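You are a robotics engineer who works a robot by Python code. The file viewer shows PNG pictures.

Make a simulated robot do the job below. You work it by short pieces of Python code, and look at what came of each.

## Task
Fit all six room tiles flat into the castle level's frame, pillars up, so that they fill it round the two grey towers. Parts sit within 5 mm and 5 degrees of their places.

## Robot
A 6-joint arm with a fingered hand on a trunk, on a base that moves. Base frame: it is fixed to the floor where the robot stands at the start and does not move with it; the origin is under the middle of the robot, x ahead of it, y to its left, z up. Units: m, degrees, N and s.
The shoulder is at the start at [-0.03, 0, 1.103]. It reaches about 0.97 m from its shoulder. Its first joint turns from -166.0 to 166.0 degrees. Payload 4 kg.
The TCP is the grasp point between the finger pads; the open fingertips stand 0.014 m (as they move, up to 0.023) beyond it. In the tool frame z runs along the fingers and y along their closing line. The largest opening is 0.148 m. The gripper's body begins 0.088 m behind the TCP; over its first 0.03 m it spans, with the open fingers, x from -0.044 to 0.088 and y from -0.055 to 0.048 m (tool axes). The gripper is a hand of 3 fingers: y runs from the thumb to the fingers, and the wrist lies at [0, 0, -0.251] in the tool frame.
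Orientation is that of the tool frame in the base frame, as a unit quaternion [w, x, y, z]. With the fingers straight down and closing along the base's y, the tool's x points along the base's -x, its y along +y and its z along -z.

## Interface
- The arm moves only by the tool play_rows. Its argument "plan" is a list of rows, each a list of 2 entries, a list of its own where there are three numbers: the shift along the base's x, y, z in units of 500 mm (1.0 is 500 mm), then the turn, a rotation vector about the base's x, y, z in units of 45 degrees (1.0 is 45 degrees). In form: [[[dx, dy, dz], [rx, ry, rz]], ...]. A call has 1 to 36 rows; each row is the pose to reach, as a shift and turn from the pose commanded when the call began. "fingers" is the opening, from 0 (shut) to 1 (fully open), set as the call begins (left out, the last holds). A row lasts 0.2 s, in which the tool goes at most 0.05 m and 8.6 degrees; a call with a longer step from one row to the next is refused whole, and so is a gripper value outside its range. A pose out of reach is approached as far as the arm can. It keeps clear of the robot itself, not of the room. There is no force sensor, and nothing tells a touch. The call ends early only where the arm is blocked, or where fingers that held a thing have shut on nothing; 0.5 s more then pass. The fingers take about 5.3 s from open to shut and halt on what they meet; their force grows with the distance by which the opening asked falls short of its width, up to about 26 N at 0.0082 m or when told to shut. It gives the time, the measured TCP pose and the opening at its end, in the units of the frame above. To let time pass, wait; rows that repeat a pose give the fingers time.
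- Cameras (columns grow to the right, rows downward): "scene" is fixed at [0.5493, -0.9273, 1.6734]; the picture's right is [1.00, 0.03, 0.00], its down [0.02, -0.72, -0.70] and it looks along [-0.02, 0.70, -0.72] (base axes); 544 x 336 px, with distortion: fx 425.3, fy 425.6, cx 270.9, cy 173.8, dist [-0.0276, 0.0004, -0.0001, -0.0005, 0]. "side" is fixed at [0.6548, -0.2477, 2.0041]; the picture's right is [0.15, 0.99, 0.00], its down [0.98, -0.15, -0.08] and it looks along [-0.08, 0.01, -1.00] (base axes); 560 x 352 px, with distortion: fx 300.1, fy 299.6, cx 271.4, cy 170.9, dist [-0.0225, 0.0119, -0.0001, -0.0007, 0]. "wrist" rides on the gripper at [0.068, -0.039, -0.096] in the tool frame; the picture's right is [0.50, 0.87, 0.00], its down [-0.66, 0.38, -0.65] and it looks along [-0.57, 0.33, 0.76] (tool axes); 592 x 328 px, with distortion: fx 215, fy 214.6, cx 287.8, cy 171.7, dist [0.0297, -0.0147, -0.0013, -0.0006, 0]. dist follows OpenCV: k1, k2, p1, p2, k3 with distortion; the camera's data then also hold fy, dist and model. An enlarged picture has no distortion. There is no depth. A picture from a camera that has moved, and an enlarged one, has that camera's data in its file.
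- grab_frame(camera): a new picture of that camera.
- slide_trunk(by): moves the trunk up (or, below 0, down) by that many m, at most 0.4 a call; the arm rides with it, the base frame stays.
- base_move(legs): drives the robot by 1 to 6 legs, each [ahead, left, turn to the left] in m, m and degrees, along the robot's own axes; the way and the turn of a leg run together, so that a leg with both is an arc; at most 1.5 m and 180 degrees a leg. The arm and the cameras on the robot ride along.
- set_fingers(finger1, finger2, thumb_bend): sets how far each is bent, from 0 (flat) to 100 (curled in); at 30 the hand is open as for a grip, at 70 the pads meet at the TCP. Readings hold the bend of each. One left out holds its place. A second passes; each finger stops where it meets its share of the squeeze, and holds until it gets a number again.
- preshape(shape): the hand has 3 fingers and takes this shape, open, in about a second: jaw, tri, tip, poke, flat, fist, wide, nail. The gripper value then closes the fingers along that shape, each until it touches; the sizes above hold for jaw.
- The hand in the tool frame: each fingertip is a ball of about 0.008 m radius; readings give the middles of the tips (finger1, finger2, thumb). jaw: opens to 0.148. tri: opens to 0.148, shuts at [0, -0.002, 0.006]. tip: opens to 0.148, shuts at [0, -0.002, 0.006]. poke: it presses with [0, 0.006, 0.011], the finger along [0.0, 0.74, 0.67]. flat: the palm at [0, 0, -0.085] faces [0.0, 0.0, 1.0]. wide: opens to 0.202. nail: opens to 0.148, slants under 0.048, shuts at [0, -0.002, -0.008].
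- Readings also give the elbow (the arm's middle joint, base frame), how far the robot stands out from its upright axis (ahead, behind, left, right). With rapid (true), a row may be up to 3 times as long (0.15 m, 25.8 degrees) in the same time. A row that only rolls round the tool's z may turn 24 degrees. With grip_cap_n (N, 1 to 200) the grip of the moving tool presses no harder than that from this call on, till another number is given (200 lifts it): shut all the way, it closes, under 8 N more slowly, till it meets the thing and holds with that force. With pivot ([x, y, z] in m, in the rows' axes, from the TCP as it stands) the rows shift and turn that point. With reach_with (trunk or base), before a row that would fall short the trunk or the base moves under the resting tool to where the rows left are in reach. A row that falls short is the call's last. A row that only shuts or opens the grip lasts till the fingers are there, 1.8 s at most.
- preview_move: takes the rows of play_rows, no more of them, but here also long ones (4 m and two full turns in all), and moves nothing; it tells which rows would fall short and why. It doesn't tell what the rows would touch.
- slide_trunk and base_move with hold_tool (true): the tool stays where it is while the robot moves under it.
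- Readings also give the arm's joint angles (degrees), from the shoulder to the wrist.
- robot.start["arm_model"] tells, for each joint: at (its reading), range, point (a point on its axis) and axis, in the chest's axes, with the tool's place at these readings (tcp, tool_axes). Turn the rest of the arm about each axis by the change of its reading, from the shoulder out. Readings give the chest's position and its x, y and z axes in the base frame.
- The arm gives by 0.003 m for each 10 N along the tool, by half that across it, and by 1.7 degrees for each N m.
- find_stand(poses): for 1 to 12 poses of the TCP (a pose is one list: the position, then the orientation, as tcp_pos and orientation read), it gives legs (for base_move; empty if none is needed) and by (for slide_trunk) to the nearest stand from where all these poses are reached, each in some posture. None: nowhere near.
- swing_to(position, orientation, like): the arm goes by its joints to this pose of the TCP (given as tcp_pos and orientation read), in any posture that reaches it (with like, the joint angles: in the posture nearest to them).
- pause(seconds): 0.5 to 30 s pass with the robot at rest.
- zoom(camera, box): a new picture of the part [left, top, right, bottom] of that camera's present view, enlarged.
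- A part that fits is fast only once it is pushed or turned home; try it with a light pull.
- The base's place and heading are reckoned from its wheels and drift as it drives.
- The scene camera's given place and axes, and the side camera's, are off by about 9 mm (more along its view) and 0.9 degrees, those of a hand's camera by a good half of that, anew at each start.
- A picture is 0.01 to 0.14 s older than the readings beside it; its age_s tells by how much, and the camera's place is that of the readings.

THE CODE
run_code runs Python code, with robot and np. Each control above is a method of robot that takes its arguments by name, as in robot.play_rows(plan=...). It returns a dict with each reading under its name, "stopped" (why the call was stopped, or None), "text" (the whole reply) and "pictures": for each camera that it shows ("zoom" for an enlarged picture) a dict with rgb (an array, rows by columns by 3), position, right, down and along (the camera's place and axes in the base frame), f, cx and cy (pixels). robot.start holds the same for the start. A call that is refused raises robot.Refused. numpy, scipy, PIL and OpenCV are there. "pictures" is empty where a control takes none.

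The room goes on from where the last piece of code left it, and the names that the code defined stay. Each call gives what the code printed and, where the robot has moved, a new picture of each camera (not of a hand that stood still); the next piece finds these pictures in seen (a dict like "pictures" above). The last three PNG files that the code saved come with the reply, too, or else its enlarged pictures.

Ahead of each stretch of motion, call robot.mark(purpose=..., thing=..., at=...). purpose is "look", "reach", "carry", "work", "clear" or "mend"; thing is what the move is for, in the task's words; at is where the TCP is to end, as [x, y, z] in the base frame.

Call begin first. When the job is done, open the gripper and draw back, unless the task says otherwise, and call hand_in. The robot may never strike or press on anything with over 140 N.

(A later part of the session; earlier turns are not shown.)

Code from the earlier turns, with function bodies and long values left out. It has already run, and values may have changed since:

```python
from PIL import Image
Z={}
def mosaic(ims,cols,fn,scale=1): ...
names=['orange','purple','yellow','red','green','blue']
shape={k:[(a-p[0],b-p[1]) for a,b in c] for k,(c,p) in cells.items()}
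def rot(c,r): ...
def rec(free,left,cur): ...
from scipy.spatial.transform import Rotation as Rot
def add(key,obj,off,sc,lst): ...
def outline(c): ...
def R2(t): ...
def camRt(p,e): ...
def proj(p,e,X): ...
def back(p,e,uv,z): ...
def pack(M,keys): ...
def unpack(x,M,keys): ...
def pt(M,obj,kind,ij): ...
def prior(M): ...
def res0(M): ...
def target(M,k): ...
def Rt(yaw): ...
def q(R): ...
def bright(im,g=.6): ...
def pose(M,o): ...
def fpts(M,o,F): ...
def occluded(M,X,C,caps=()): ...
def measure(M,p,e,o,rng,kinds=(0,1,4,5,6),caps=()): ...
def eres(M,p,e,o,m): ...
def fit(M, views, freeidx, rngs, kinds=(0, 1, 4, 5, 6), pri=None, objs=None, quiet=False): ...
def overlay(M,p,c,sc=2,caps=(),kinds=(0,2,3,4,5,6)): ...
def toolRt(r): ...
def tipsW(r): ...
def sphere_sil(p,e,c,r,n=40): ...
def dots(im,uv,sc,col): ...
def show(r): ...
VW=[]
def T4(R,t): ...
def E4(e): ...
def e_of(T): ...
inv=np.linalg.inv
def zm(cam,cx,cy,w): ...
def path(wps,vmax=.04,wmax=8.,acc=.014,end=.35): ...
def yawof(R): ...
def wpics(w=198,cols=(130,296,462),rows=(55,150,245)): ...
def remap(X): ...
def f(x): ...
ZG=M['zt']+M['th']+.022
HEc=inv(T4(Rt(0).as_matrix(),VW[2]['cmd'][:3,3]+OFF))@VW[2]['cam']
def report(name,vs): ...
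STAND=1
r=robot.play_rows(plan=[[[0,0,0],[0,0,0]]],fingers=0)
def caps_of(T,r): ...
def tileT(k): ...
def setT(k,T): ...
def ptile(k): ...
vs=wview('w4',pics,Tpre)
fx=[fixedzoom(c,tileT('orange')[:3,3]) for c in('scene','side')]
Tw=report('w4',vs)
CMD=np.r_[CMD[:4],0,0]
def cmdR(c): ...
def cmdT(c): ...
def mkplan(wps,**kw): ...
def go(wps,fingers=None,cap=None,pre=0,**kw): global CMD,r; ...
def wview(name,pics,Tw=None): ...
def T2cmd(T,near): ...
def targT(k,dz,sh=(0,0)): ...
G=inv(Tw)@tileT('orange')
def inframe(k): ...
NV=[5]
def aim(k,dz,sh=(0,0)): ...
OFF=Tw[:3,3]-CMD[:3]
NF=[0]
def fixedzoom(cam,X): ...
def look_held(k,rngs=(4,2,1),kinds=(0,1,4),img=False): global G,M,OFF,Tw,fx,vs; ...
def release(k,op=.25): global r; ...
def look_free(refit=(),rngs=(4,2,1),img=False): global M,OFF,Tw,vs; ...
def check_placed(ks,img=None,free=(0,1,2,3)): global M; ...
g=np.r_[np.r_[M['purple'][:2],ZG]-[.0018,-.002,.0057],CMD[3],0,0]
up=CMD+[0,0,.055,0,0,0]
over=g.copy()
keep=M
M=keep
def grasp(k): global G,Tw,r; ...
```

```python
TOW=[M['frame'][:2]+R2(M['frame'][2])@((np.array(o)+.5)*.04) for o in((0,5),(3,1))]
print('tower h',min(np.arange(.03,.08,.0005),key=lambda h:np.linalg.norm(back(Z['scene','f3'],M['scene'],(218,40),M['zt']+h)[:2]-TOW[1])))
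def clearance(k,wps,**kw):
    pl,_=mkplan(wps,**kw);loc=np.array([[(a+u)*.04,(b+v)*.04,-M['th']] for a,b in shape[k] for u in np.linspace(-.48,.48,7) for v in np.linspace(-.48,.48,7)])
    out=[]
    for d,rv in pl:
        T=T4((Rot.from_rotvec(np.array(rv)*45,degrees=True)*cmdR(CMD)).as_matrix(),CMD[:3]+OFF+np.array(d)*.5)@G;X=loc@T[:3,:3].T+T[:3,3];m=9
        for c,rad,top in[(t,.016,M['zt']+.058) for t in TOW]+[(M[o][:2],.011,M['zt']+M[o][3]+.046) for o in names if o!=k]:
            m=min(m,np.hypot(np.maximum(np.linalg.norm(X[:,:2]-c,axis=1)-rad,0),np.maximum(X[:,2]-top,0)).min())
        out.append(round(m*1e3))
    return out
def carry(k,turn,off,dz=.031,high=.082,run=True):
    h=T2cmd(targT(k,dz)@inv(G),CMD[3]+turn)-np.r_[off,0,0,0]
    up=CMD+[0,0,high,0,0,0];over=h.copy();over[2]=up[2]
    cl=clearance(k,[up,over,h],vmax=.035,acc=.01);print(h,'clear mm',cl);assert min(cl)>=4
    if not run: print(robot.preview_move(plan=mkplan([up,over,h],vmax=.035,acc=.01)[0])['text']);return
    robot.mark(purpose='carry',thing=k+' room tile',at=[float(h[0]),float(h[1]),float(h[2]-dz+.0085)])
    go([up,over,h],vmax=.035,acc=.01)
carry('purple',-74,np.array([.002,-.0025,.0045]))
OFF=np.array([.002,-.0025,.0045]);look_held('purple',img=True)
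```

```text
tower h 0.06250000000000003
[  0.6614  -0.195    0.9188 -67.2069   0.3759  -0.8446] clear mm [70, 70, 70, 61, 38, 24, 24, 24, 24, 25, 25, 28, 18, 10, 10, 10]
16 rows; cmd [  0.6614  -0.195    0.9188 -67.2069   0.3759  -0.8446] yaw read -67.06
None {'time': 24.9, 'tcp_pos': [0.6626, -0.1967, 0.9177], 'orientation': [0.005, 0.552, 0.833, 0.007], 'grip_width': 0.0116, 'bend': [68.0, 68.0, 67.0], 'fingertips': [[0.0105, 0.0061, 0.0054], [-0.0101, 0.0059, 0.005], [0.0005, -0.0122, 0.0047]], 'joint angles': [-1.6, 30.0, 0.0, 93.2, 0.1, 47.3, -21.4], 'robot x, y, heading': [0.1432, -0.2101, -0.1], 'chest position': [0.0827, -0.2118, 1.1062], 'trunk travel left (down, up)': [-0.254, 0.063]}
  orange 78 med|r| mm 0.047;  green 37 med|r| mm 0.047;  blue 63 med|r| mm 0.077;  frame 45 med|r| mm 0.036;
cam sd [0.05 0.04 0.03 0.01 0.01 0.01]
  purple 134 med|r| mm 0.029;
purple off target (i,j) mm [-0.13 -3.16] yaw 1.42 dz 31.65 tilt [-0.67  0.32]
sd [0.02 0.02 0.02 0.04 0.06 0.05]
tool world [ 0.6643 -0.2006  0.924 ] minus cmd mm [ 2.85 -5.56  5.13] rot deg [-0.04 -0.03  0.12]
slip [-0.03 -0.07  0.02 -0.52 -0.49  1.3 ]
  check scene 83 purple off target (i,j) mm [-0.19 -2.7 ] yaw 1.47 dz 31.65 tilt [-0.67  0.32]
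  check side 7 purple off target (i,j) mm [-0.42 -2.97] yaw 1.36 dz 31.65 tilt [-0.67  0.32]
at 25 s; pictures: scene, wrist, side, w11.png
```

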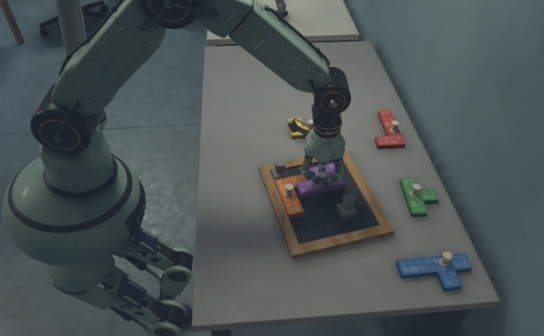

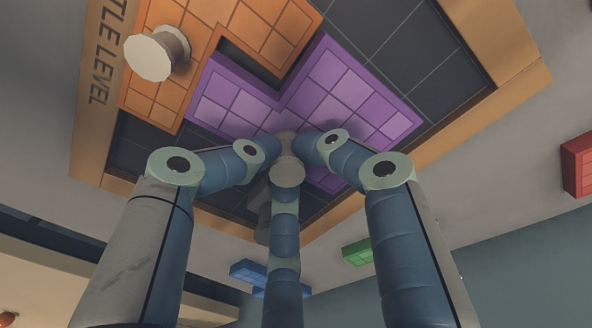

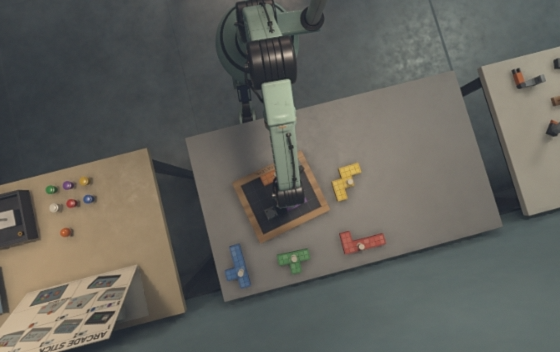

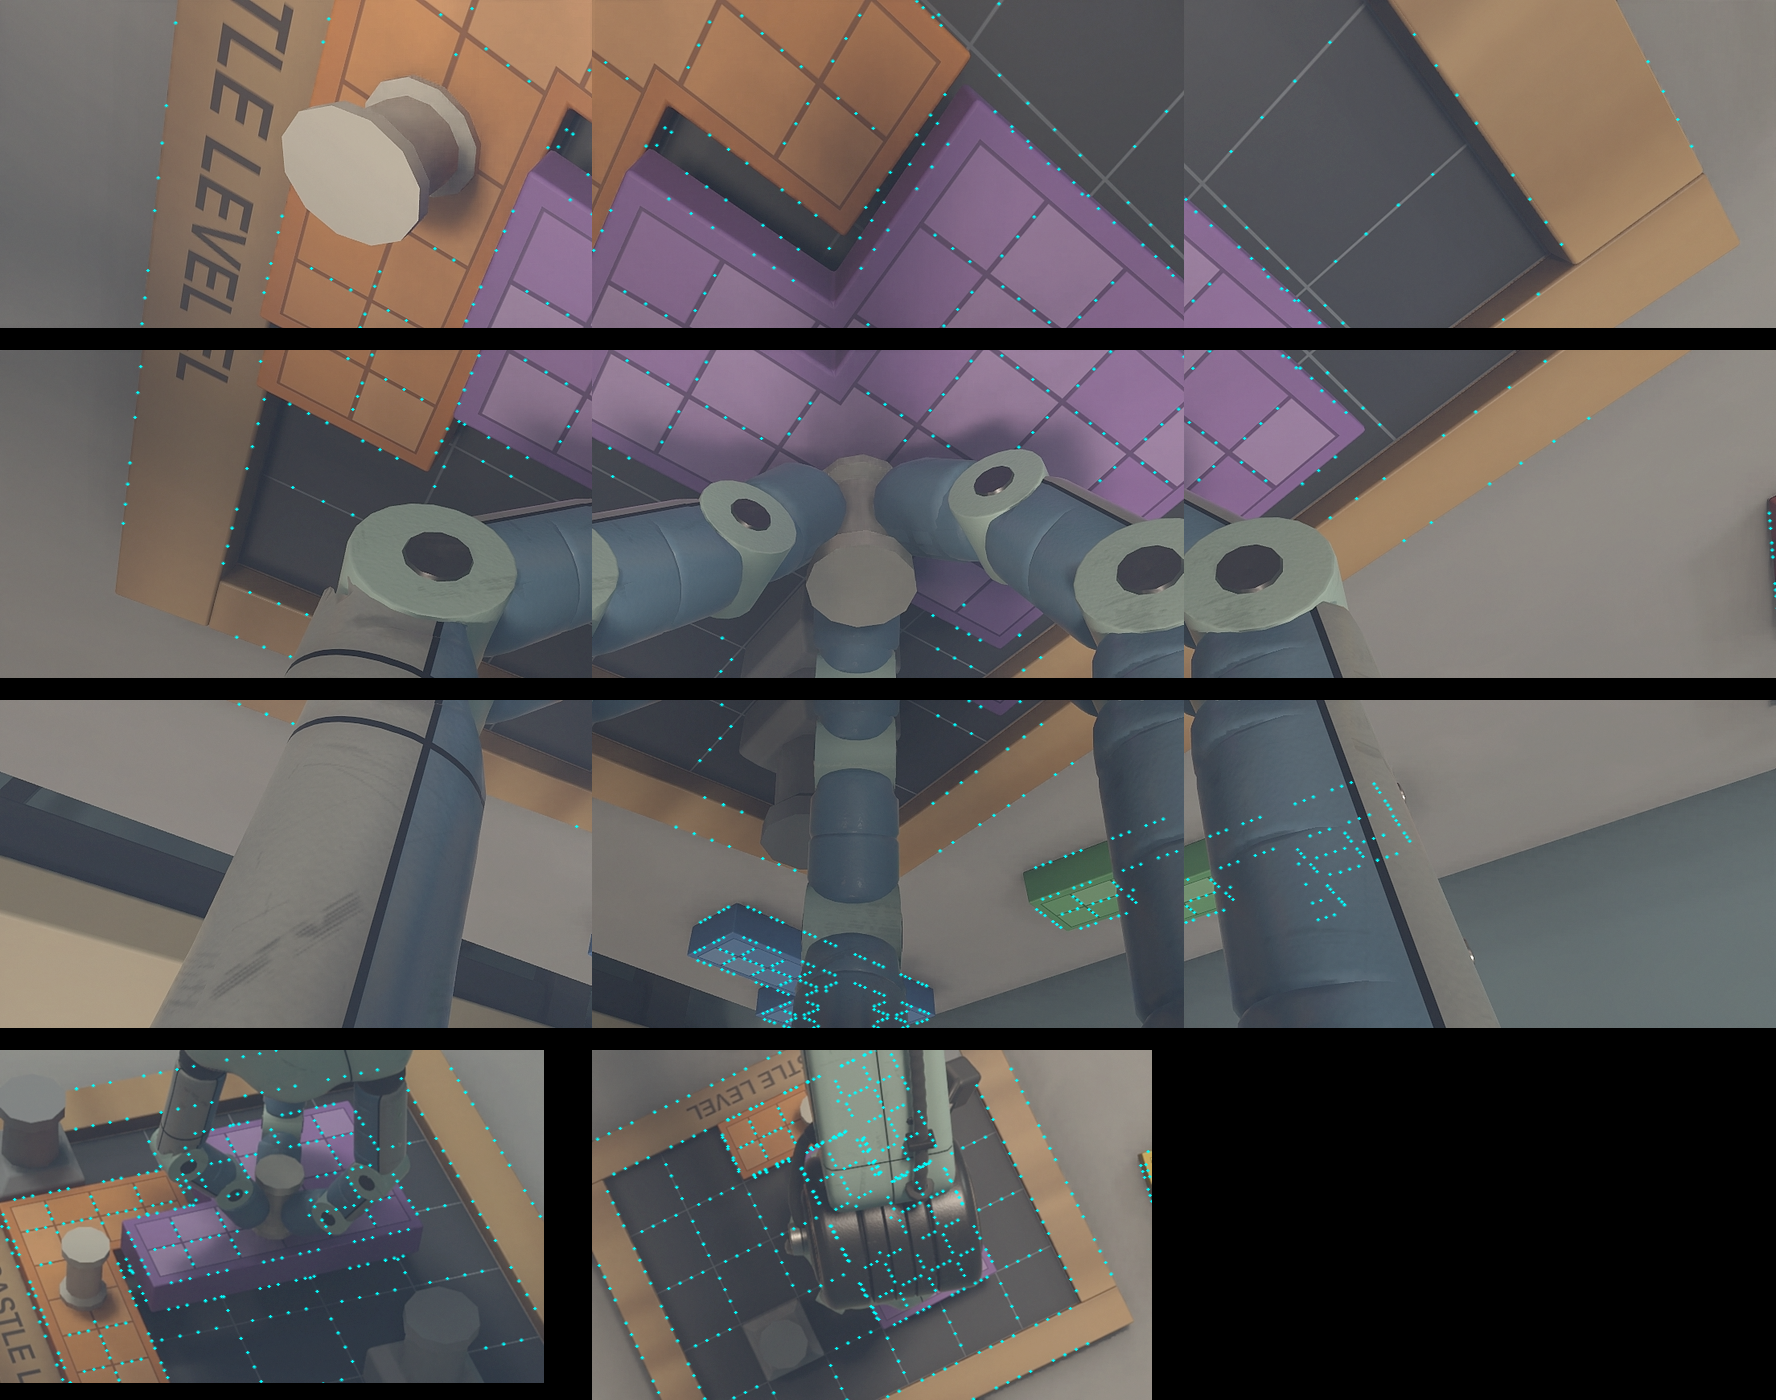

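```python
def tiny(): Image.fromarray(bright(fx[0][0]['rgb'],.75)).save('v%d.png'%NV[0])
go([aim('purple',.029),aim('purple',.0087)],vmax=.006,acc=.005)
look_held('purple',rngs=(2.5,1));tiny()
```

```text
6 rows; cmd [  0.6605  -0.1922   0.8959 -68.6353   1.015   -1.1937] yaw read -68.25
None {'time': 26.4, 'tcp_pos': [0.6611, -0.1919, 0.8954], 'orientation': [0.004, 0.561, 0.828, 0.015], 'grip_width': 0.0117, 'bend': [68.0, 68.0, 67.0], 'fingertips': [[0.0105, 0.0061, 0.0054], [-0.0101, 0.0059, 0.005], [0.0002, -0.0113, 0.0039]], 'joint angles': [-1.6, 31.7, 0.0, 94.7, 1.2, 43.5, -20.9], 'robot x, y, heading': [0.1432, -0.2101, -0.1], 'chest position': [0.0827, -0.2118, 1.1062], 'trunk travel left (down, up)': [-0.254, 0.063]}
  orange 80 med|r| mm 0.033;  green 42 med|r| mm 0.081;  blue 31 med|r| mm 0.086;  frame 37 med|r| mm 0.107;
cam sd [0.04 0.04 0.03 0.01 0.01 0.01]
  purple 134 med|r| mm 0.028;
purple off target (i,j) mm [-0.04  0.96] yaw 0.27 dz 8.71 tilt [-0.04  0.11]
sd [0.02 0.01 0.02 0.04 0.07 0.07]
tool world [ 0.6628 -0.197   0.9008] minus cmd mm [ 2.26 -4.76  4.95] rot deg [ 0.05 -0.21  0.23]
slip [-0.01  0.23  0.2  -0.31 -0.04  0.16]
  check scene 82 purple off target (i,j) mm [0.01 1.54] yaw 0.37 dz 8.71 tilt [-0.04  0.11]
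  check side 20 purple off target (i,j) mm [-0.29  1.18] yaw 0.20 dz 8.71 tilt [-0.04  0.11]
at 26 s; pictures: scene, wrist, side, v13.png
```

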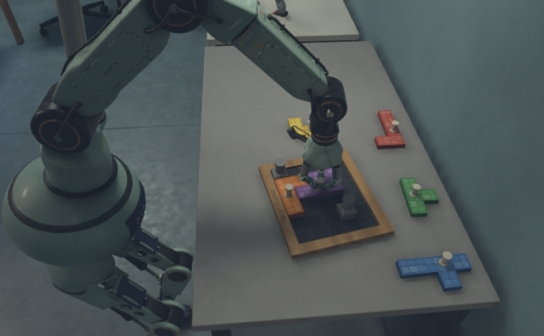

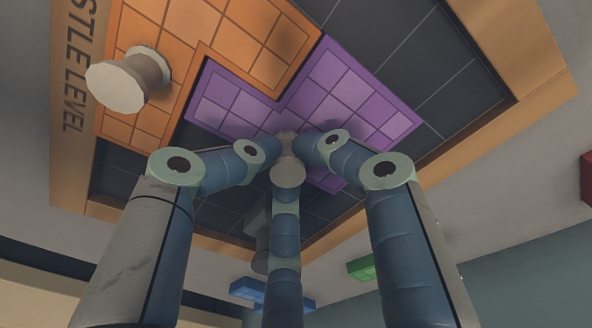

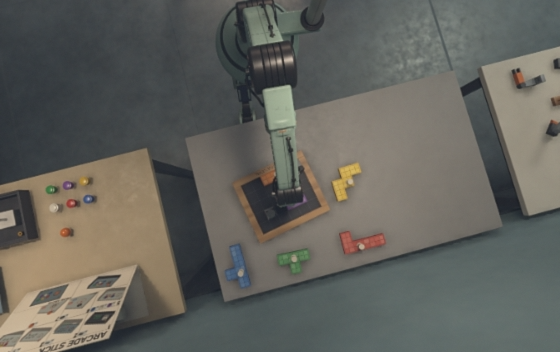

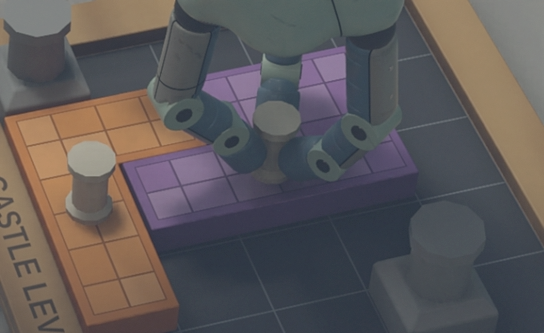

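```python
go([aim('purple',.0089,(0,-.0002))])
look_held('purple',rngs=(2.5,1));tiny()
```

```text
1 rows; cmd [  0.6608  -0.1933   0.8961 -68.9084   1.0459  -1.3075] yaw read -68.98
None {'time': 26.7, 'tcp_pos': [0.66, -0.1921, 0.8944], 'orientation': [0.005, 0.566, 0.824, 0.015], 'grip_width': 0.0117, 'bend': [68.0, 68.0, 67.0], 'fingertips': [[0.0105, 0.0061, 0.0054], [-0.0101, 0.0059, 0.005], [0.0002, -0.0113, 0.0039]], 'joint angles': [-1.6, 31.6, 0.0, 94.7, 1.2, 43.5, -20.4], 'robot x, y, heading': [0.1432, -0.2101, -0.1], 'chest position': [0.0827, -0.2118, 1.1062], 'trunk travel left (down, up)': [-0.254, 0.063]}
  orange 79 med|r| mm 0.042;  green 39 med|r| mm 0.030;  blue 31 med|r| mm 0.088;  frame 49 med|r| mm 0.056;
cam sd [0.04 0.03 0.03 0.01 0.01 0.01]
  purple 135 med|r| mm 0.027;
purple off target (i,j) mm [-0.31  0.13] yaw -0.11 dz 8.66 tilt [-0.06  0.1 ]
sd [0.02 0.01 0.02 0.04 0.07 0.06]
tool world [ 0.6627 -0.1979  0.9009] minus cmd mm [ 1.87 -4.55  4.8 ] rot deg [-0.02 -0.1   0.05]
slip [-0.03  0.04 -0.1   0.01  0.    0.07]
  check scene 85 purple off target (i,j) mm [-0.28  0.83] yaw 0.08 dz 8.66 tilt [-0.06  0.1 ]
  check side 20 purple off target (i,j) mm [-0.51  0.51] yaw -0.16 dz 8.66 tilt [-0.06  0.1 ]
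at 27 s; pictures: scene, wrist, side, v14.png
```

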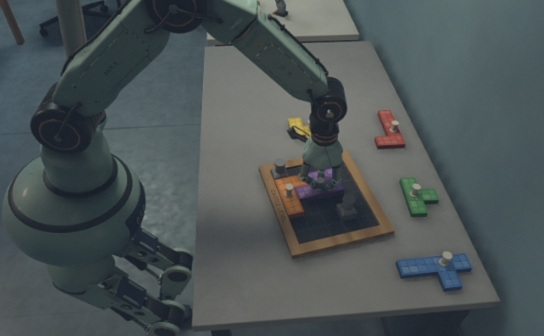

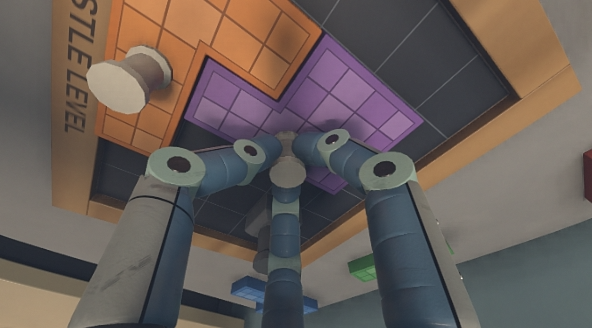

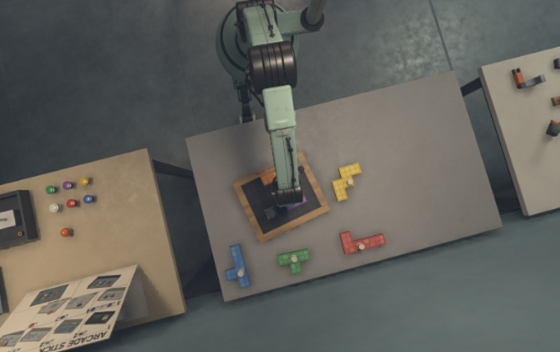

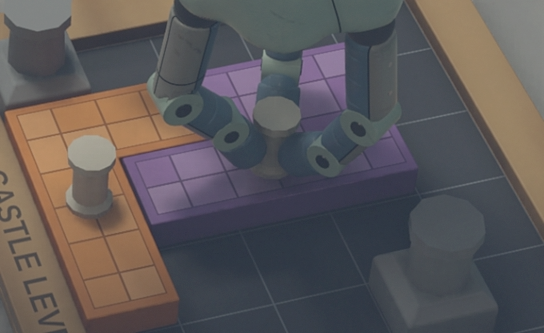

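```python
def hover(k,yaw,off,lift=.058):
    global OFF
    g=np.r_[np.r_[M[k][:2],ZG]-off,yaw,0,0]
    robot.mark(purpose='reach',thing=k+' room tile',at=[float(v) for v in g[:3]])
    up=CMD+[0,0,lift,0,0,0];over=g.copy();over[2]=up[2]
    go(([up] if lift else [])+[over,g+[0,0,.035,0,0,0]],vmax=.038,acc=.012);OFF=np.array(off)
release('purple')
hover('yellow',CMD[3],np.array([.004,-.005,.005]),lift=.062)
look_free(refit=['purple']);check_placed(['purple','orange'],'p2.png')
keep=M;M=fit(M,vs,{'purple':(0,1,2)},[1.5,1],kinds=(0,1),objs=['purple']);inframe('purple');M=keep
```

```text
None {'time': 27.8, 'tcp_pos': [0.6601, -0.1922, 0.8943], 'orientation': [0.005, 0.566, 0.824, 0.015], 'grip_width': 0.0384, 'bend': [60.0, 60.0, 60.0], 'fingertips': [[0.023, 0.013, 0.0066], [-0.0238, 0.0141, 0.0057], [0.0007, -0.0271, 0.0058]], 'joint angles': [-1.5, 31.6, 0.0, 94.7, 1.2, 43.5, -20.5], 'robot x, y, heading': [0.1432, -0.2101, -0.1], 'chest position': [0.0827, -0.2118, 1.1062], 'trunk travel left (down, up)': [-0.254, 0.063]}
12 rows; cmd [  0.6501   0.0478   0.9241 -68.9084   0.       0.    ] yaw read -68.81
None {'time': 30.5, 'tcp_pos': [0.6509, 0.0472, 0.9232], 'orientation': [0.0, 0.565, 0.825, 0.001], 'grip_width': 0.0384, 'bend': [60.0, 60.0, 60.0], 'fingertips': [[0.023, 0.013, 0.0066], [-0.0228, 0.0132, 0.0065], [0.0007, -0.0271, 0.0058]], 'joint angles': [-26.6, 37.3, 0.0, 79.7, -4.7, 55.2, 7.9], 'robot x, y, heading': [0.1432, -0.2101, -0.1], 'chest position': [0.0827, -0.2117, 1.1062], 'trunk travel left (down, up)': [-0.254, 0.063]}
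  orange 50 med|r| mm 0.104;  yellow 120 med|r| mm 0.076;  red 118 med|r| mm 0.116;  green 16 med|r| mm 0.176;  frame 44 med|r| mm 0.094;
cam sd [0.03 0.05 0.04 0.01 0.01 0.01]
tool world [0.6543 0.0429 0.9288] minus cmd mm [ 4.2  -4.94  4.67] rot deg [ 0.04 -0.16  0.02]
  orange 450 med|r| mm 0.049;  purple 508 med|r| mm 0.061;  frame 469 med|r| mm 0.124;
purple off target (i,j) mm [-0.6   0.17] yaw -0.11 dz 9.33 tilt [0. 0.]
orange off target (i,j) mm [-0.66 -0.06] yaw 0.03 dz 9.28 tilt [0. 0.]
picture shifts (mrad) [array([ 0.17, -0.04]), array([0.03, 0.08]), array([ 0.15, -0.08]), array([-0.14,  0.04])]
  purple 44 med|r| mm 0.040;
purple off target (i,j) mm [-0.89  0.9 ] yaw -0.17 dz 9.33 tilt [0. 0.]
at 31 s; pictures: scene, wrist, side, p2.png
```

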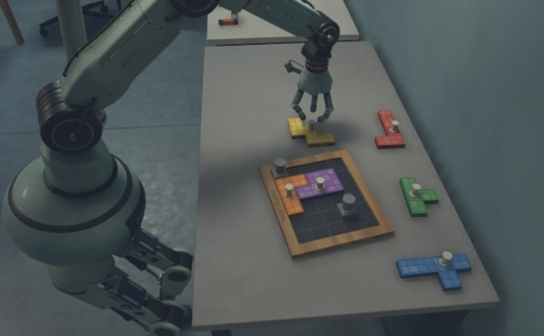

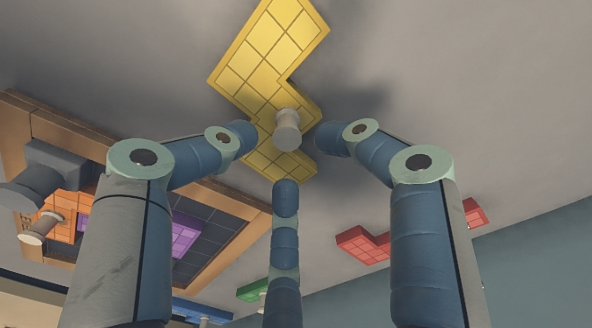

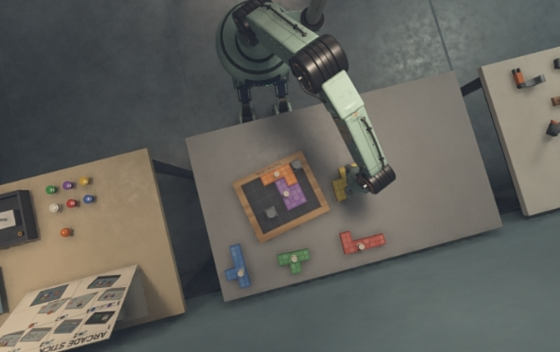

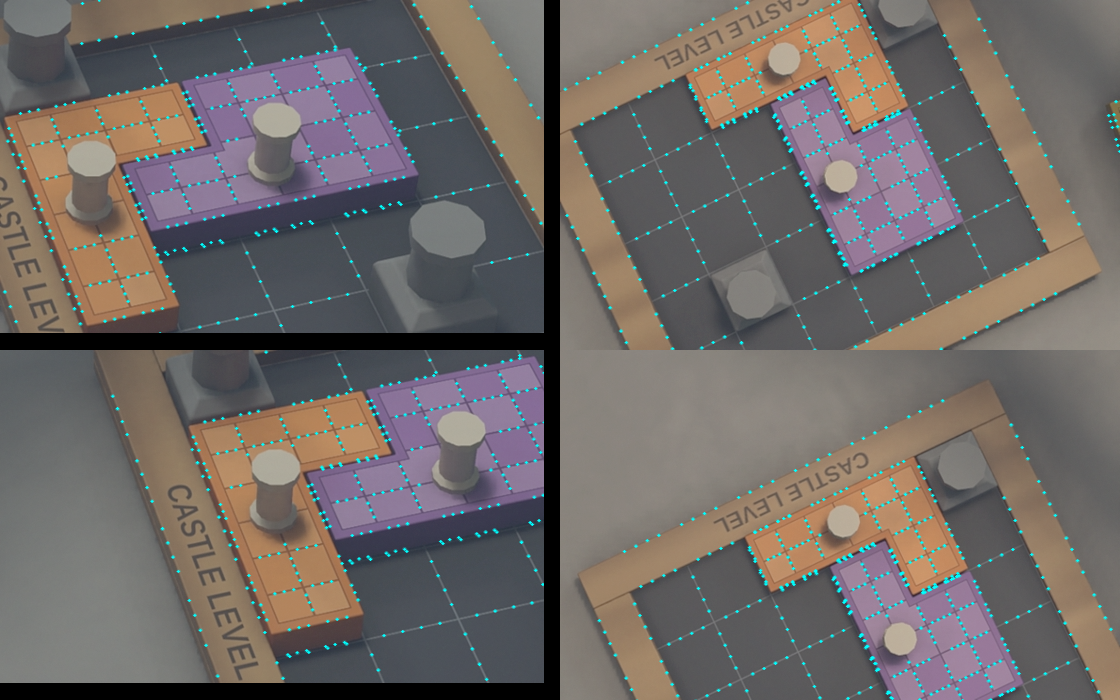

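```python
v14=[v for v in VW if v['name']=='w13'][0];v15=VW[-1];print([v['name'] for v in VW])
fxs=[(fixedzoom(c,np.r_[M['frame'][:2]+R2(M['frame'][2])@(np.array(o)*.04),.87]),c) for o in[(1,1),(1,5),(4,1),(4,5),(2,3.5)] for c in('scene','side')]
fr={'orange':(0,1,2,3),'purple':(0,1,2,3),'yellow':(0,1,2,3),'ins':None,'gap':None,'fz':None,'fi':None,'fw':None,v14['key']:None,v15['key']:None};fr.update({v[1]:(3,4) for v,c in fxs})
Mt=fit(M,v14['views']+v15['views']+[v for v,c in fxs],fr,[1.2,1],kinds=(0,1,2,4,5,6),objs=['orange','purple','yellow','frame'],pri=lambda N:np.concatenate([(N[v[1]][3:5]-N[c][3:5])/.0002 for v,c in fxs]))
for k in['ins','gap','fz','fh','fi','fw','yellow']:print(k,np.round(M[k],5),np.round(Mt[k],5))
keep=M;M=Mt;inframe('orange');inframe('purple');M=keep
fr={'orange':(0,1,2,3),'purple':(0,1,2,3),'ins':None,'gap':None,'fh':None,'fi':None,'fw':None,v14['key']:None}
Mw=fit(Mt,v14['views'],fr,[1.2,1],kinds=(0,1,2,4,5,6),objs=['orange','purple','frame'])
for k in['ins','gap','fz','fh','fi','fw']:print(k,np.round(Mw[k],5))
keep=M;M=Mw;inframe('orange');inframe('purple');M=keep;tiny()
```

```text
['start', 'standA', 'hover0', 'w3', 'w4', 'w5', 'w6', 'w7', 'w8', 'w9', 'w10', 'w11', 'w12', 'w13', 'w14']
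  orange 1258 med|r| mm 0.072;  purple 1656 med|r| mm 0.073;  yellow 324 med|r| mm 0.058;  frame 1420 med|r| mm 0.105;
ins 0.00481 0.00482
gap 0.00079 0.00084
fz 0.00893 0.00884
fh 0.0174 0.0174
fi 0.00029 0.00028
fw 0.02481 0.02484
yellow [0.6541 0.0428 0.1325 0.     0.     0.    ] [ 0.654   0.0427  0.1333 -0.0002  0.      0.    ]
orange off target (i,j) mm [-0.67 -0.07] yaw 0.08 dz 8.95 tilt [0. 0.]
purple off target (i,j) mm [-0.61  0.21] yaw -0.11 dz 8.95 tilt [0. 0.]
  orange 120 med|r| mm 0.038;  purple 183 med|r| mm 0.030;  frame 126 med|r| mm 0.031;
ins 0.0048
gap 0.00062
fz 0.00884
fh 0.01742
fi -7e-05
fw 0.02459
orange off target (i,j) mm [-0.63 -0.39] yaw 0.08 dz 8.33 tilt [0. 0.]
purple off target (i,j) mm [-0.26  0.03] yaw -0.04 dz 8.34 tilt [0. 0.]
at 31 s; pictures: v15.png
```

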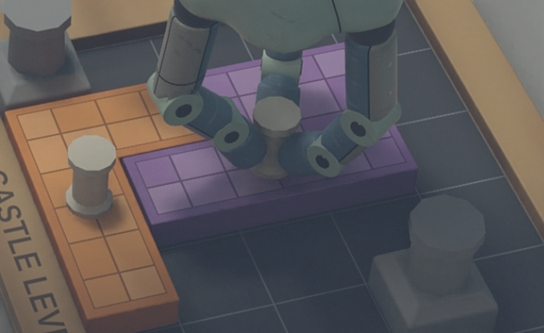

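```python
M=Mt;M['yellow'][3]=0
def offmodel():
    A=[];b=[];st=sorted({v['stand'] for v in VW[2:]})
    def rows(s,p,R):
        a=np.zeros((2,3+3*len(st)));n=3+3*st.index(s);d=p[:2]-[.65,-.2]
        a[:,:2]=R[:2,:2];a[:,2]=d;a[:,n:n+2]=np.eye(2);a[:,n+2]=[-d[1],d[0]];return a
    for v in VW[2:]:
        A.append(rows(v['stand'],v['cmd'][:3,3],v['cmd'][:3,:3]));b.append(((v['cam']@inv(HEc))[:3,3]-v['cmd'][:3,3])[:2])
    A=np.vstack(A);b=np.concatenate(b);x=np.linalg.solve(A.T@A+np.diag([1e-3,1e-3,1e-2]+[1e-6,1e-6,1e-3]*len(st)),A.T@b)
    print('offmodel',x,'res',np.round((A@x-b).std()*1e3,2))
    return lambda p,yaw:np.r_[rows(STAND,np.array(p),Rt(yaw).as_matrix())@x,OFF[2]]
grasp('yellow');tiny()
om=offmodel();o=om(target(M,'yellow'),-150);print(o)
carry('yellow',-81,o,run=False,high=.086)
```

```text
4 rows; cmd [  0.6496   0.0472   0.8889 -68.9084  -0.0177   0.0787] yaw read -68.81
None {'time': 31.6, 'tcp_pos': [0.6482, 0.0469, 0.8879], 'orientation': [0.0, 0.565, 0.825, 0.001], 'grip_width': 0.0384, 'bend': [60.0, 60.0, 60.0], 'fingertips': [[0.023, 0.013, 0.0066], [-0.0228, 0.0132, 0.0065], [0.0007, -0.0271, 0.0058]], 'joint angles': [-26.2, 40.0, 0.0, 80.8, -4.8, 51.3, 7.9], 'robot x, y, heading': [0.1432, -0.2101, -0.1], 'chest position': [0.0827, -0.2118, 1.1062], 'trunk travel left (down, up)': [-0.254, 0.063]}
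None {'time': 33.4, 'tcp_pos': [0.6482, 0.047, 0.8878], 'orientation': [0.0, 0.565, 0.825, 0.002], 'grip_width': 0.0112, 'bend': [68.0, 68.0, 68.0], 'fingertips': [[0.0123, 0.0064, 0.005], [-0.01, 0.0065, 0.0045], [0.0006, -0.0097, 0.0048]], 'joint angles': [-26.2, 40.0, 0.0, 80.9, -4.8, 51.2, 7.9], 'robot x, y, heading': [0.1432, -0.2101, -0.1], 'chest position': [0.0827, -0.2118, 1.1062], 'trunk travel left (down, up)': [-0.254, 0.063]}
  orange 62 med|r| mm 0.094;  purple 43 med|r| mm 0.139;  red 108 med|r| mm 0.074;  frame 37 med|r| mm 0.097;
cam sd [0.1  0.07 0.03 0.02 0.01 0.01]
  yellow 97 med|r| mm 0.022;
yellow off target (i,j) mm [101.29 311.42] yaw 82.11 dz 0.62 tilt [-0.22 -0.26]
sd [0.02 0.03 0.02 0.07 0.08 0.06]
tool world [0.6539 0.0413 0.894 ] minus cmd mm [ 4.25 -5.97  5.07] rot deg [ 0.13 -0.29  0.1 ]
slip [ 0.72  0.36 -0.78 -0.34  0.08  1.01]
  check scene 114 yellow off target (i,j) mm [101.99 313.14] yaw 82.04 dz 0.62 tilt [-0.22 -0.26]
  check side 78 yellow off target (i,j) mm [101.33 311.94] yaw 82.11 dz 0.62 tilt [-0.22 -0.26]
[[-0.2156  0.9765  0.0057  0.0005]
 [ 0.9765  0.2156  0.0014  0.0011]
 [ 0.0001  0.0058 -1.      0.0213]
 [ 0.      0.      0.      1.    ]]
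offmodel [-0.0009  0.0009 -0.0021  0.0011 -0.0043 -0.0076] res 0.39
[ 0.0001 -0.0054  0.0051]
[   0.6457   -0.2791    0.9193 -150.9161    0.0887   -0.3215] clear mm [133, 133, 133, 129, 106, 82, 61, 47, 32, 32, 32, 32, 32, 31, 15, 10, 10, 10]
every row is in reach
fingertips at the last pose, as now bent (base frame): [[0.66, -0.279, 0.914], [0.639, -0.29, 0.914], [0.641, -0.27, 0.914]]
at 33 s; pictures: scene, wrist, side, v16.png
```

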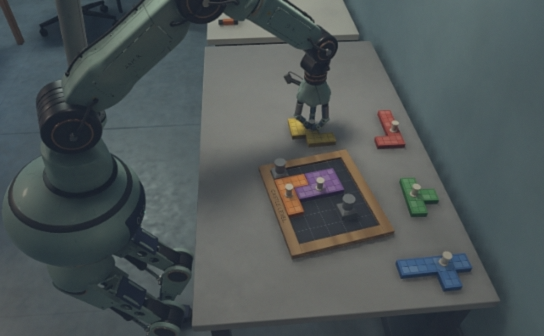

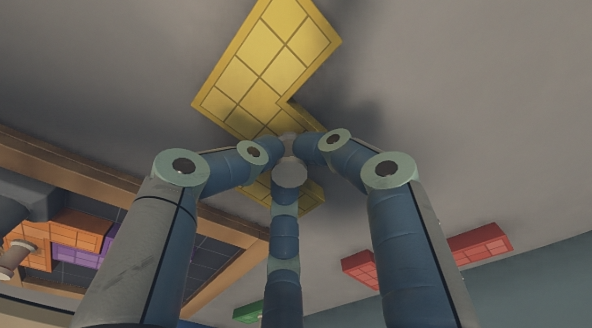

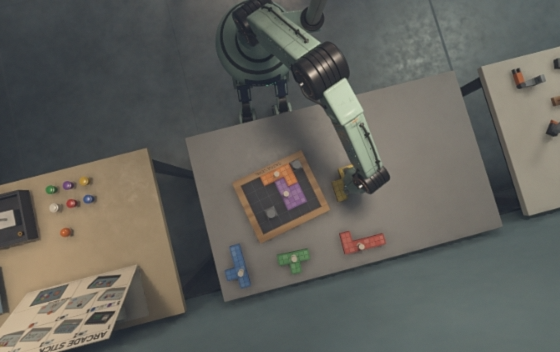

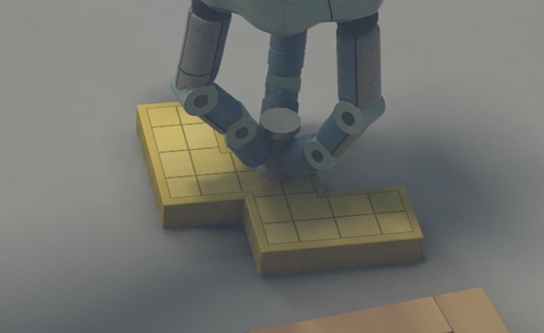

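```python
carry('yellow',-81,o,high=.084,dz=.033);OFF=o.copy();look_held('yellow',img=True,kinds=(0,1,4,5,6))
```

```text
[   0.6457   -0.2791    0.9213 -150.9161    0.0887   -0.3215] clear mm [133, 133, 133, 129, 105, 81, 60, 45, 30, 30, 30, 30, 30, 30, 17, 10, 10, 10]
18 rows; cmd [   0.6457   -0.2791    0.9213 -150.9161    0.0887   -0.3215] yaw read -150.93
None {'time': 37.4, 'tcp_pos': [0.6469, -0.2808, 0.92], 'orientation': [0.001, 0.968, 0.251, 0.002], 'grip_width': 0.0113, 'bend': [68.0, 68.0, 68.0], 'fingertips': [[0.0123, 0.0064, 0.005], [-0.01, 0.0065, 0.0045], [0.0006, -0.0097, 0.0048]], 'joint angles': [7.5, 28.7, 0.0, 95.4, 1.7, 47.0, 52.3], 'robot x, y, heading': [0.1432, -0.2101, -0.1], 'chest position': [0.0828, -0.2118, 1.1062], 'trunk travel left (down, up)': [-0.254, 0.063]}
  orange 70 med|r| mm 0.048;  purple 33 med|r| mm 0.018;  blue 6 med|r| mm 0.026;  frame 53 med|r| mm 0.071;
cam sd [0.06 0.11 0.05 0.04 0.01 0.01]
  yellow 92 med|r| mm 0.021;
yellow off target (i,j) mm [-0.16 -2.12] yaw 0.64 dz 32.22 tilt [ 0.11 -0.19]
sd [0.03 0.02 0.02 0.07 0.04 0.08]
tool world [ 0.6462 -0.2866  0.9255] minus cmd mm [ 0.44 -7.49  4.21] rot deg [ 0.15 -0.06  0.03]
slip [ 0.05  0.1   0.08  0.11 -0.08  0.61]
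  check scene 101 yellow off target (i,j) mm [ 0.41 -1.33] yaw 0.79 dz 32.22 tilt [ 0.11 -0.19]
  check side 22 yellow off target (i,j) mm [ 0.14 -1.9 ] yaw 0.66 dz 32.22 tilt [ 0.11 -0.19]
at 37 s; pictures: scene, wrist, side, w16.png
```

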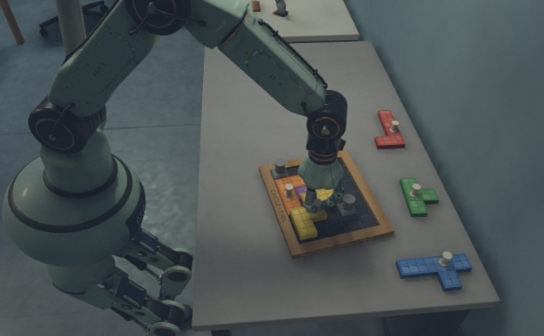

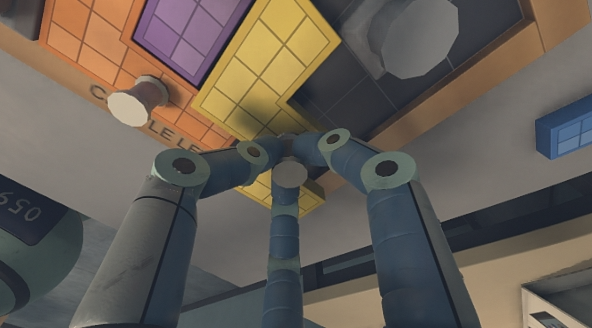

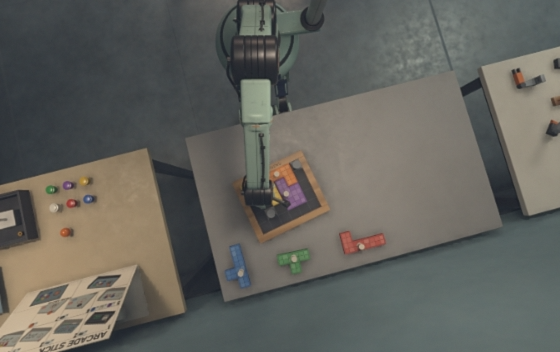

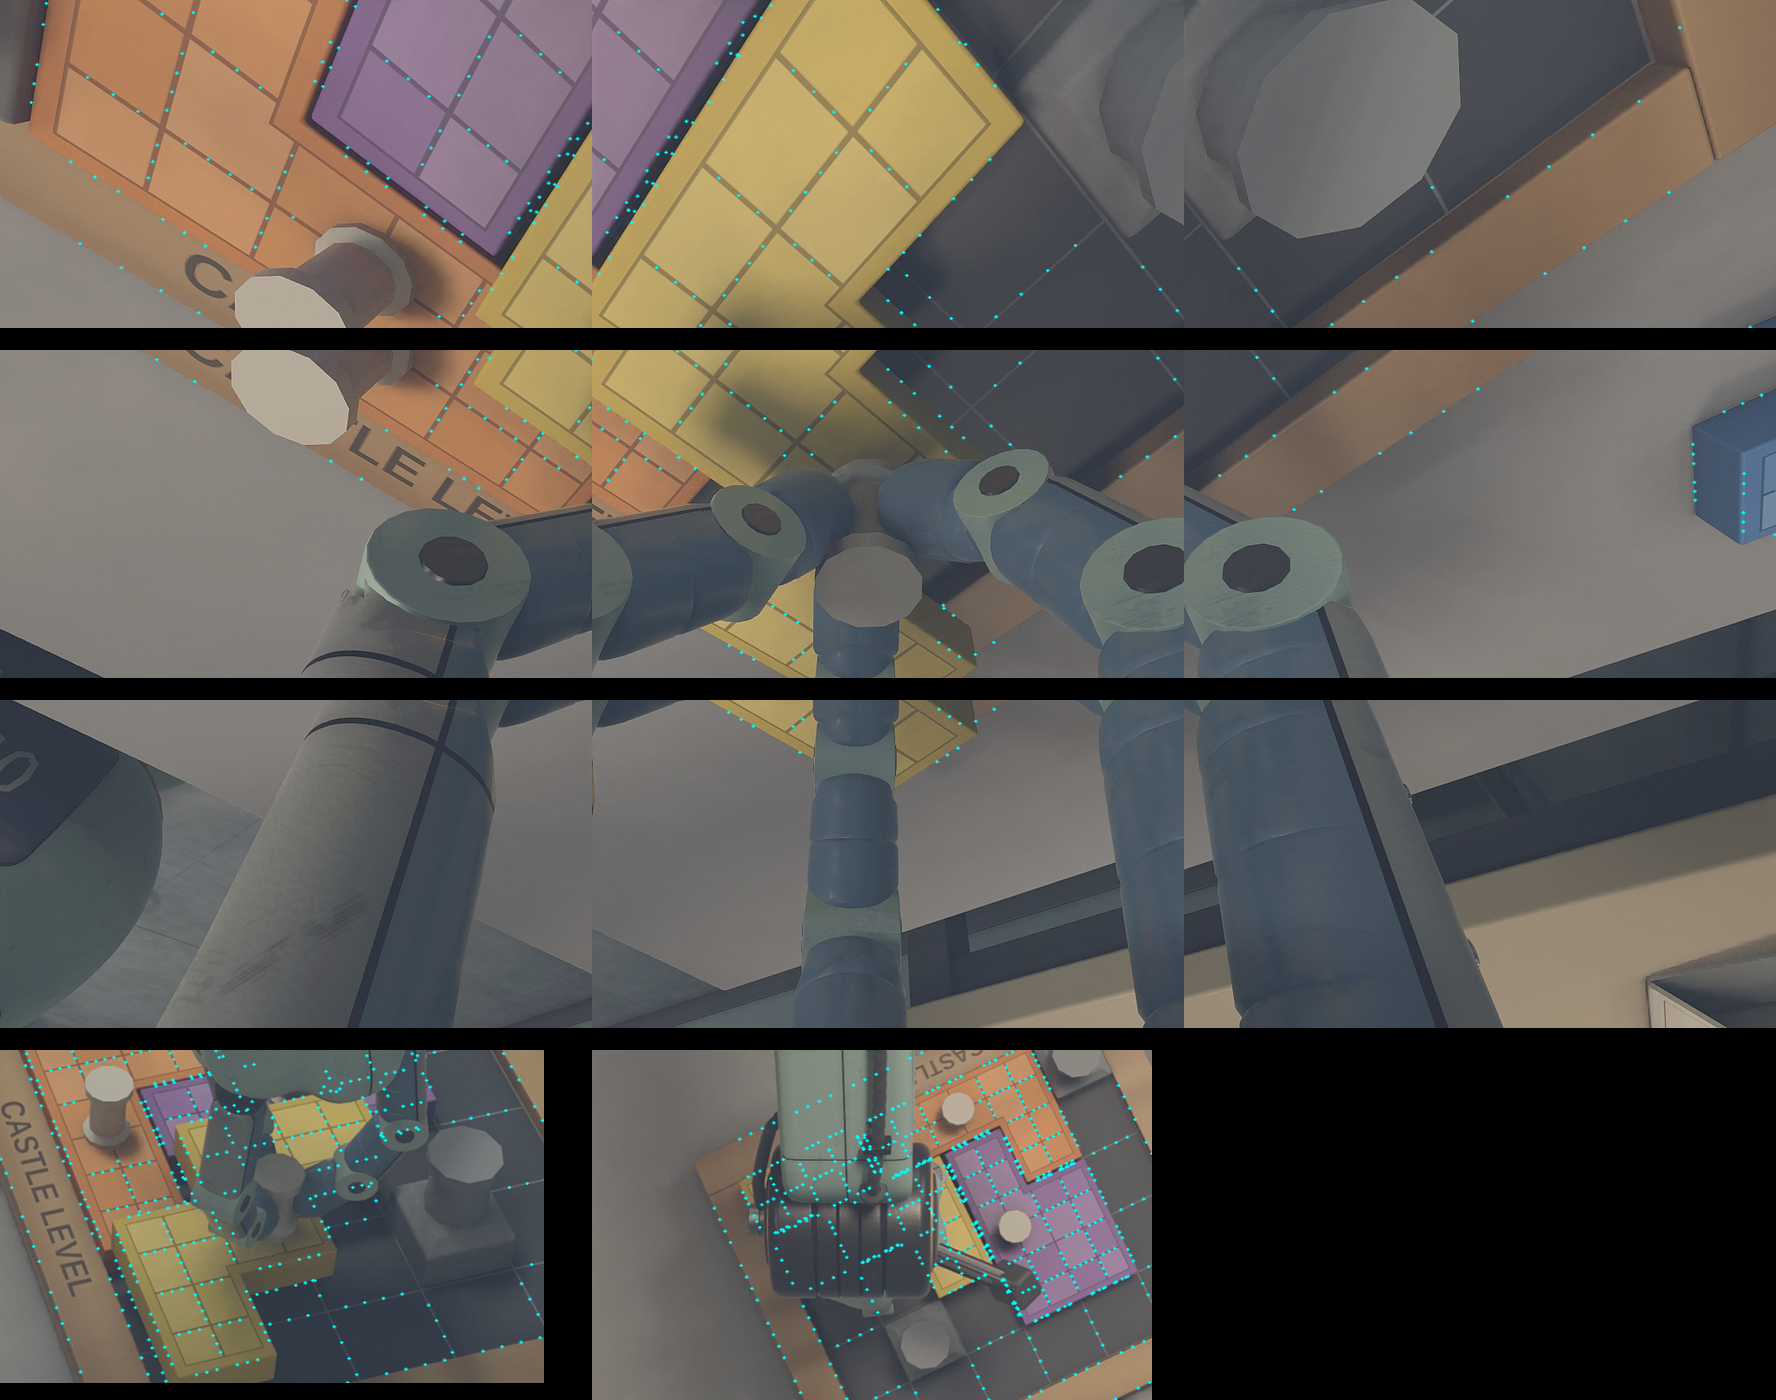

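```python
KA=(0,1,4,5,6)
go([aim('yellow',.029,(0,-.0005)),aim('yellow',.0195,(0,-.0005))],vmax=.005,acc=.005)
look_held('yellow',rngs=(2.5,1),kinds=KA);tiny()
```

```text
4 rows; cmd [   0.6455   -0.2775    0.9086 -151.5588   -0.0206   -0.1356] yaw read -151.51
None {'time': 38.6, 'tcp_pos': [0.6461, -0.2776, 0.9081], 'orientation': [0.0, 0.969, 0.246, 0.003], 'grip_width': 0.0113, 'bend': [68.0, 68.0, 68.0], 'fingertips': [[0.0123, 0.0064, 0.005], [-0.01, 0.0065, 0.0045], [0.0006, -0.0097, 0.0048]], 'joint angles': [7.3, 29.7, 0.0, 95.9, 1.6, 45.5, 53.0], 'robot x, y, heading': [0.1432, -0.2101, -0.1], 'chest position': [0.0827, -0.2118, 1.1062], 'trunk travel left (down, up)': [-0.254, 0.063]}
  orange 75 med|r| mm 0.053;  purple 36 med|r| mm 0.061;  frame 51 med|r| mm 0.087;
cam sd [0.07 0.07 0.04 0.03 0.02 0.01]
  yellow 96 med|r| mm 0.022;
yellow off target (i,j) mm [0.07 0.08] yaw 0.15 dz 20.82 tilt [ 0.02 -0.12]
sd [0.03 0.02 0.02 0.07 0.05 0.09]
tool world [ 0.6458 -0.2844  0.9141] minus cmd mm [ 0.29 -6.91  5.56] rot deg [ 0.16 -0.21  0.18]
slip [-0.   -0.01 -0.03 -0.03  0.03  0.01]
  check scene 101 yellow off target (i,j) mm [0.49 0.76] yaw 0.28 dz 20.82 tilt [ 0.02 -0.12]
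  check side 21 yellow off target (i,j) mm [0.17 0.29] yaw 0.21 dz 20.82 tilt [ 0.02 -0.12]
at 39 s; pictures: scene, wrist, side, v18.png
```

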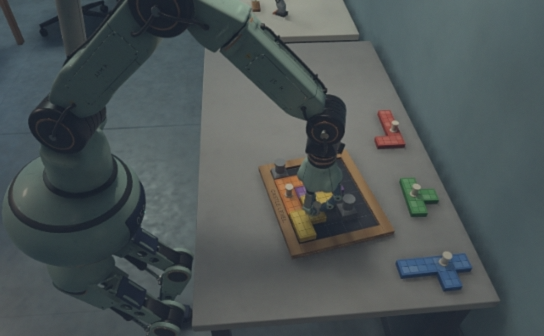

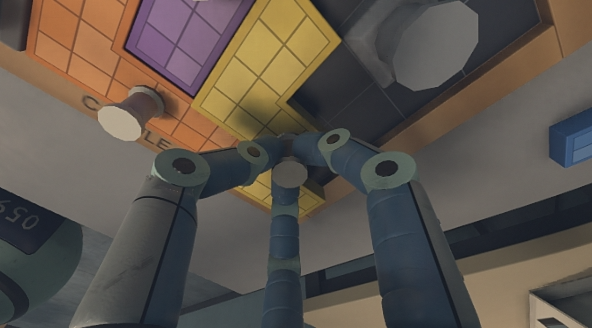

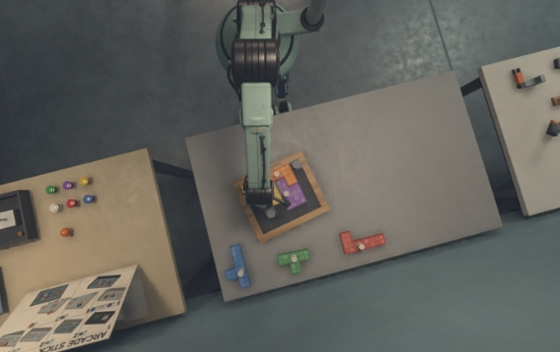

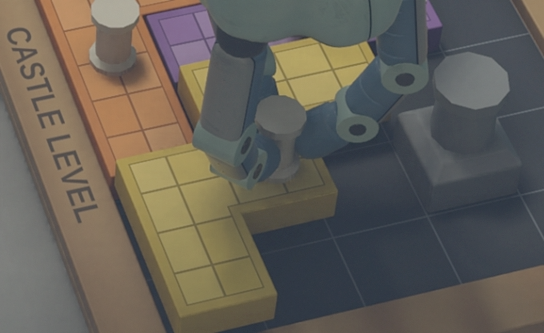

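```python
go([aim('yellow',.0083,(-.0001,0))],vmax=.005,acc=.005)
look_held('yellow',rngs=(2.5,1),kinds=KA);tiny()
Z['scene','b3']=zm('scene',95,215,230);Z['side','b3']=zm('side',262,80,130);Z['wrist','b3']=zm('wrist',110,240,220)
mosaic([bright(Z[c,'b3']['rgb']) for c in('scene','side','wrist')],1,'body.png',2)
```

```text
4 rows; cmd [   0.6454   -0.2776    0.8961 -151.7081   -0.0447   -0.0146] yaw read -151.87
None {'time': 39.9, 'tcp_pos': [0.6454, -0.2779, 0.8956], 'orientation': [0.0, 0.97, 0.243, 0.002], 'grip_width': 0.0117, 'bend': [68.0, 68.0, 68.0], 'fingertips': [[0.0124, 0.0059, 0.0047], [-0.0117, 0.0069, 0.0052], [0.0006, -0.0097, 0.0048]], 'joint angles': [7.3, 30.9, 0.0, 96.1, 1.7, 44.1, 53.5], 'robot x, y, heading': [0.1432, -0.2101, -0.1], 'chest position': [0.0825, -0.2118, 1.1062], 'trunk travel left (down, up)': [-0.254, 0.063]}
  orange 66 med|r| mm 0.065;  purple 38 med|r| mm 0.074;  frame 41 med|r| mm 0.142;
cam sd [0.08 0.08 0.04 0.03 0.03 0.01]
  yellow 95 med|r| mm 0.021;
yellow off target (i,j) mm [-0.23  0.23] yaw 0.58 dz 8.68 tilt [ 0.18 -0.07]
sd [0.03 0.02 0.02 0.07 0.04 0.08]
tool world [ 0.6454 -0.2843  0.9018] minus cmd mm [ 0.01 -6.73  5.76] rot deg [ 0.15 -0.27 -0.15]
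slip [0.01 0.07 0.18 0.06 0.18 0.91]
  check scene 100 yellow off target (i,j) mm [0.17 0.82] yaw 0.67 dz 8.68 tilt [ 0.18 -0.07]
  check side 23 yellow off target (i,j) mm [-0.18  0.45] yaw 0.59 dz 8.68 tilt [ 0.18 -0.07]
at 40 s; pictures: scene, wrist, side, v19.png
```

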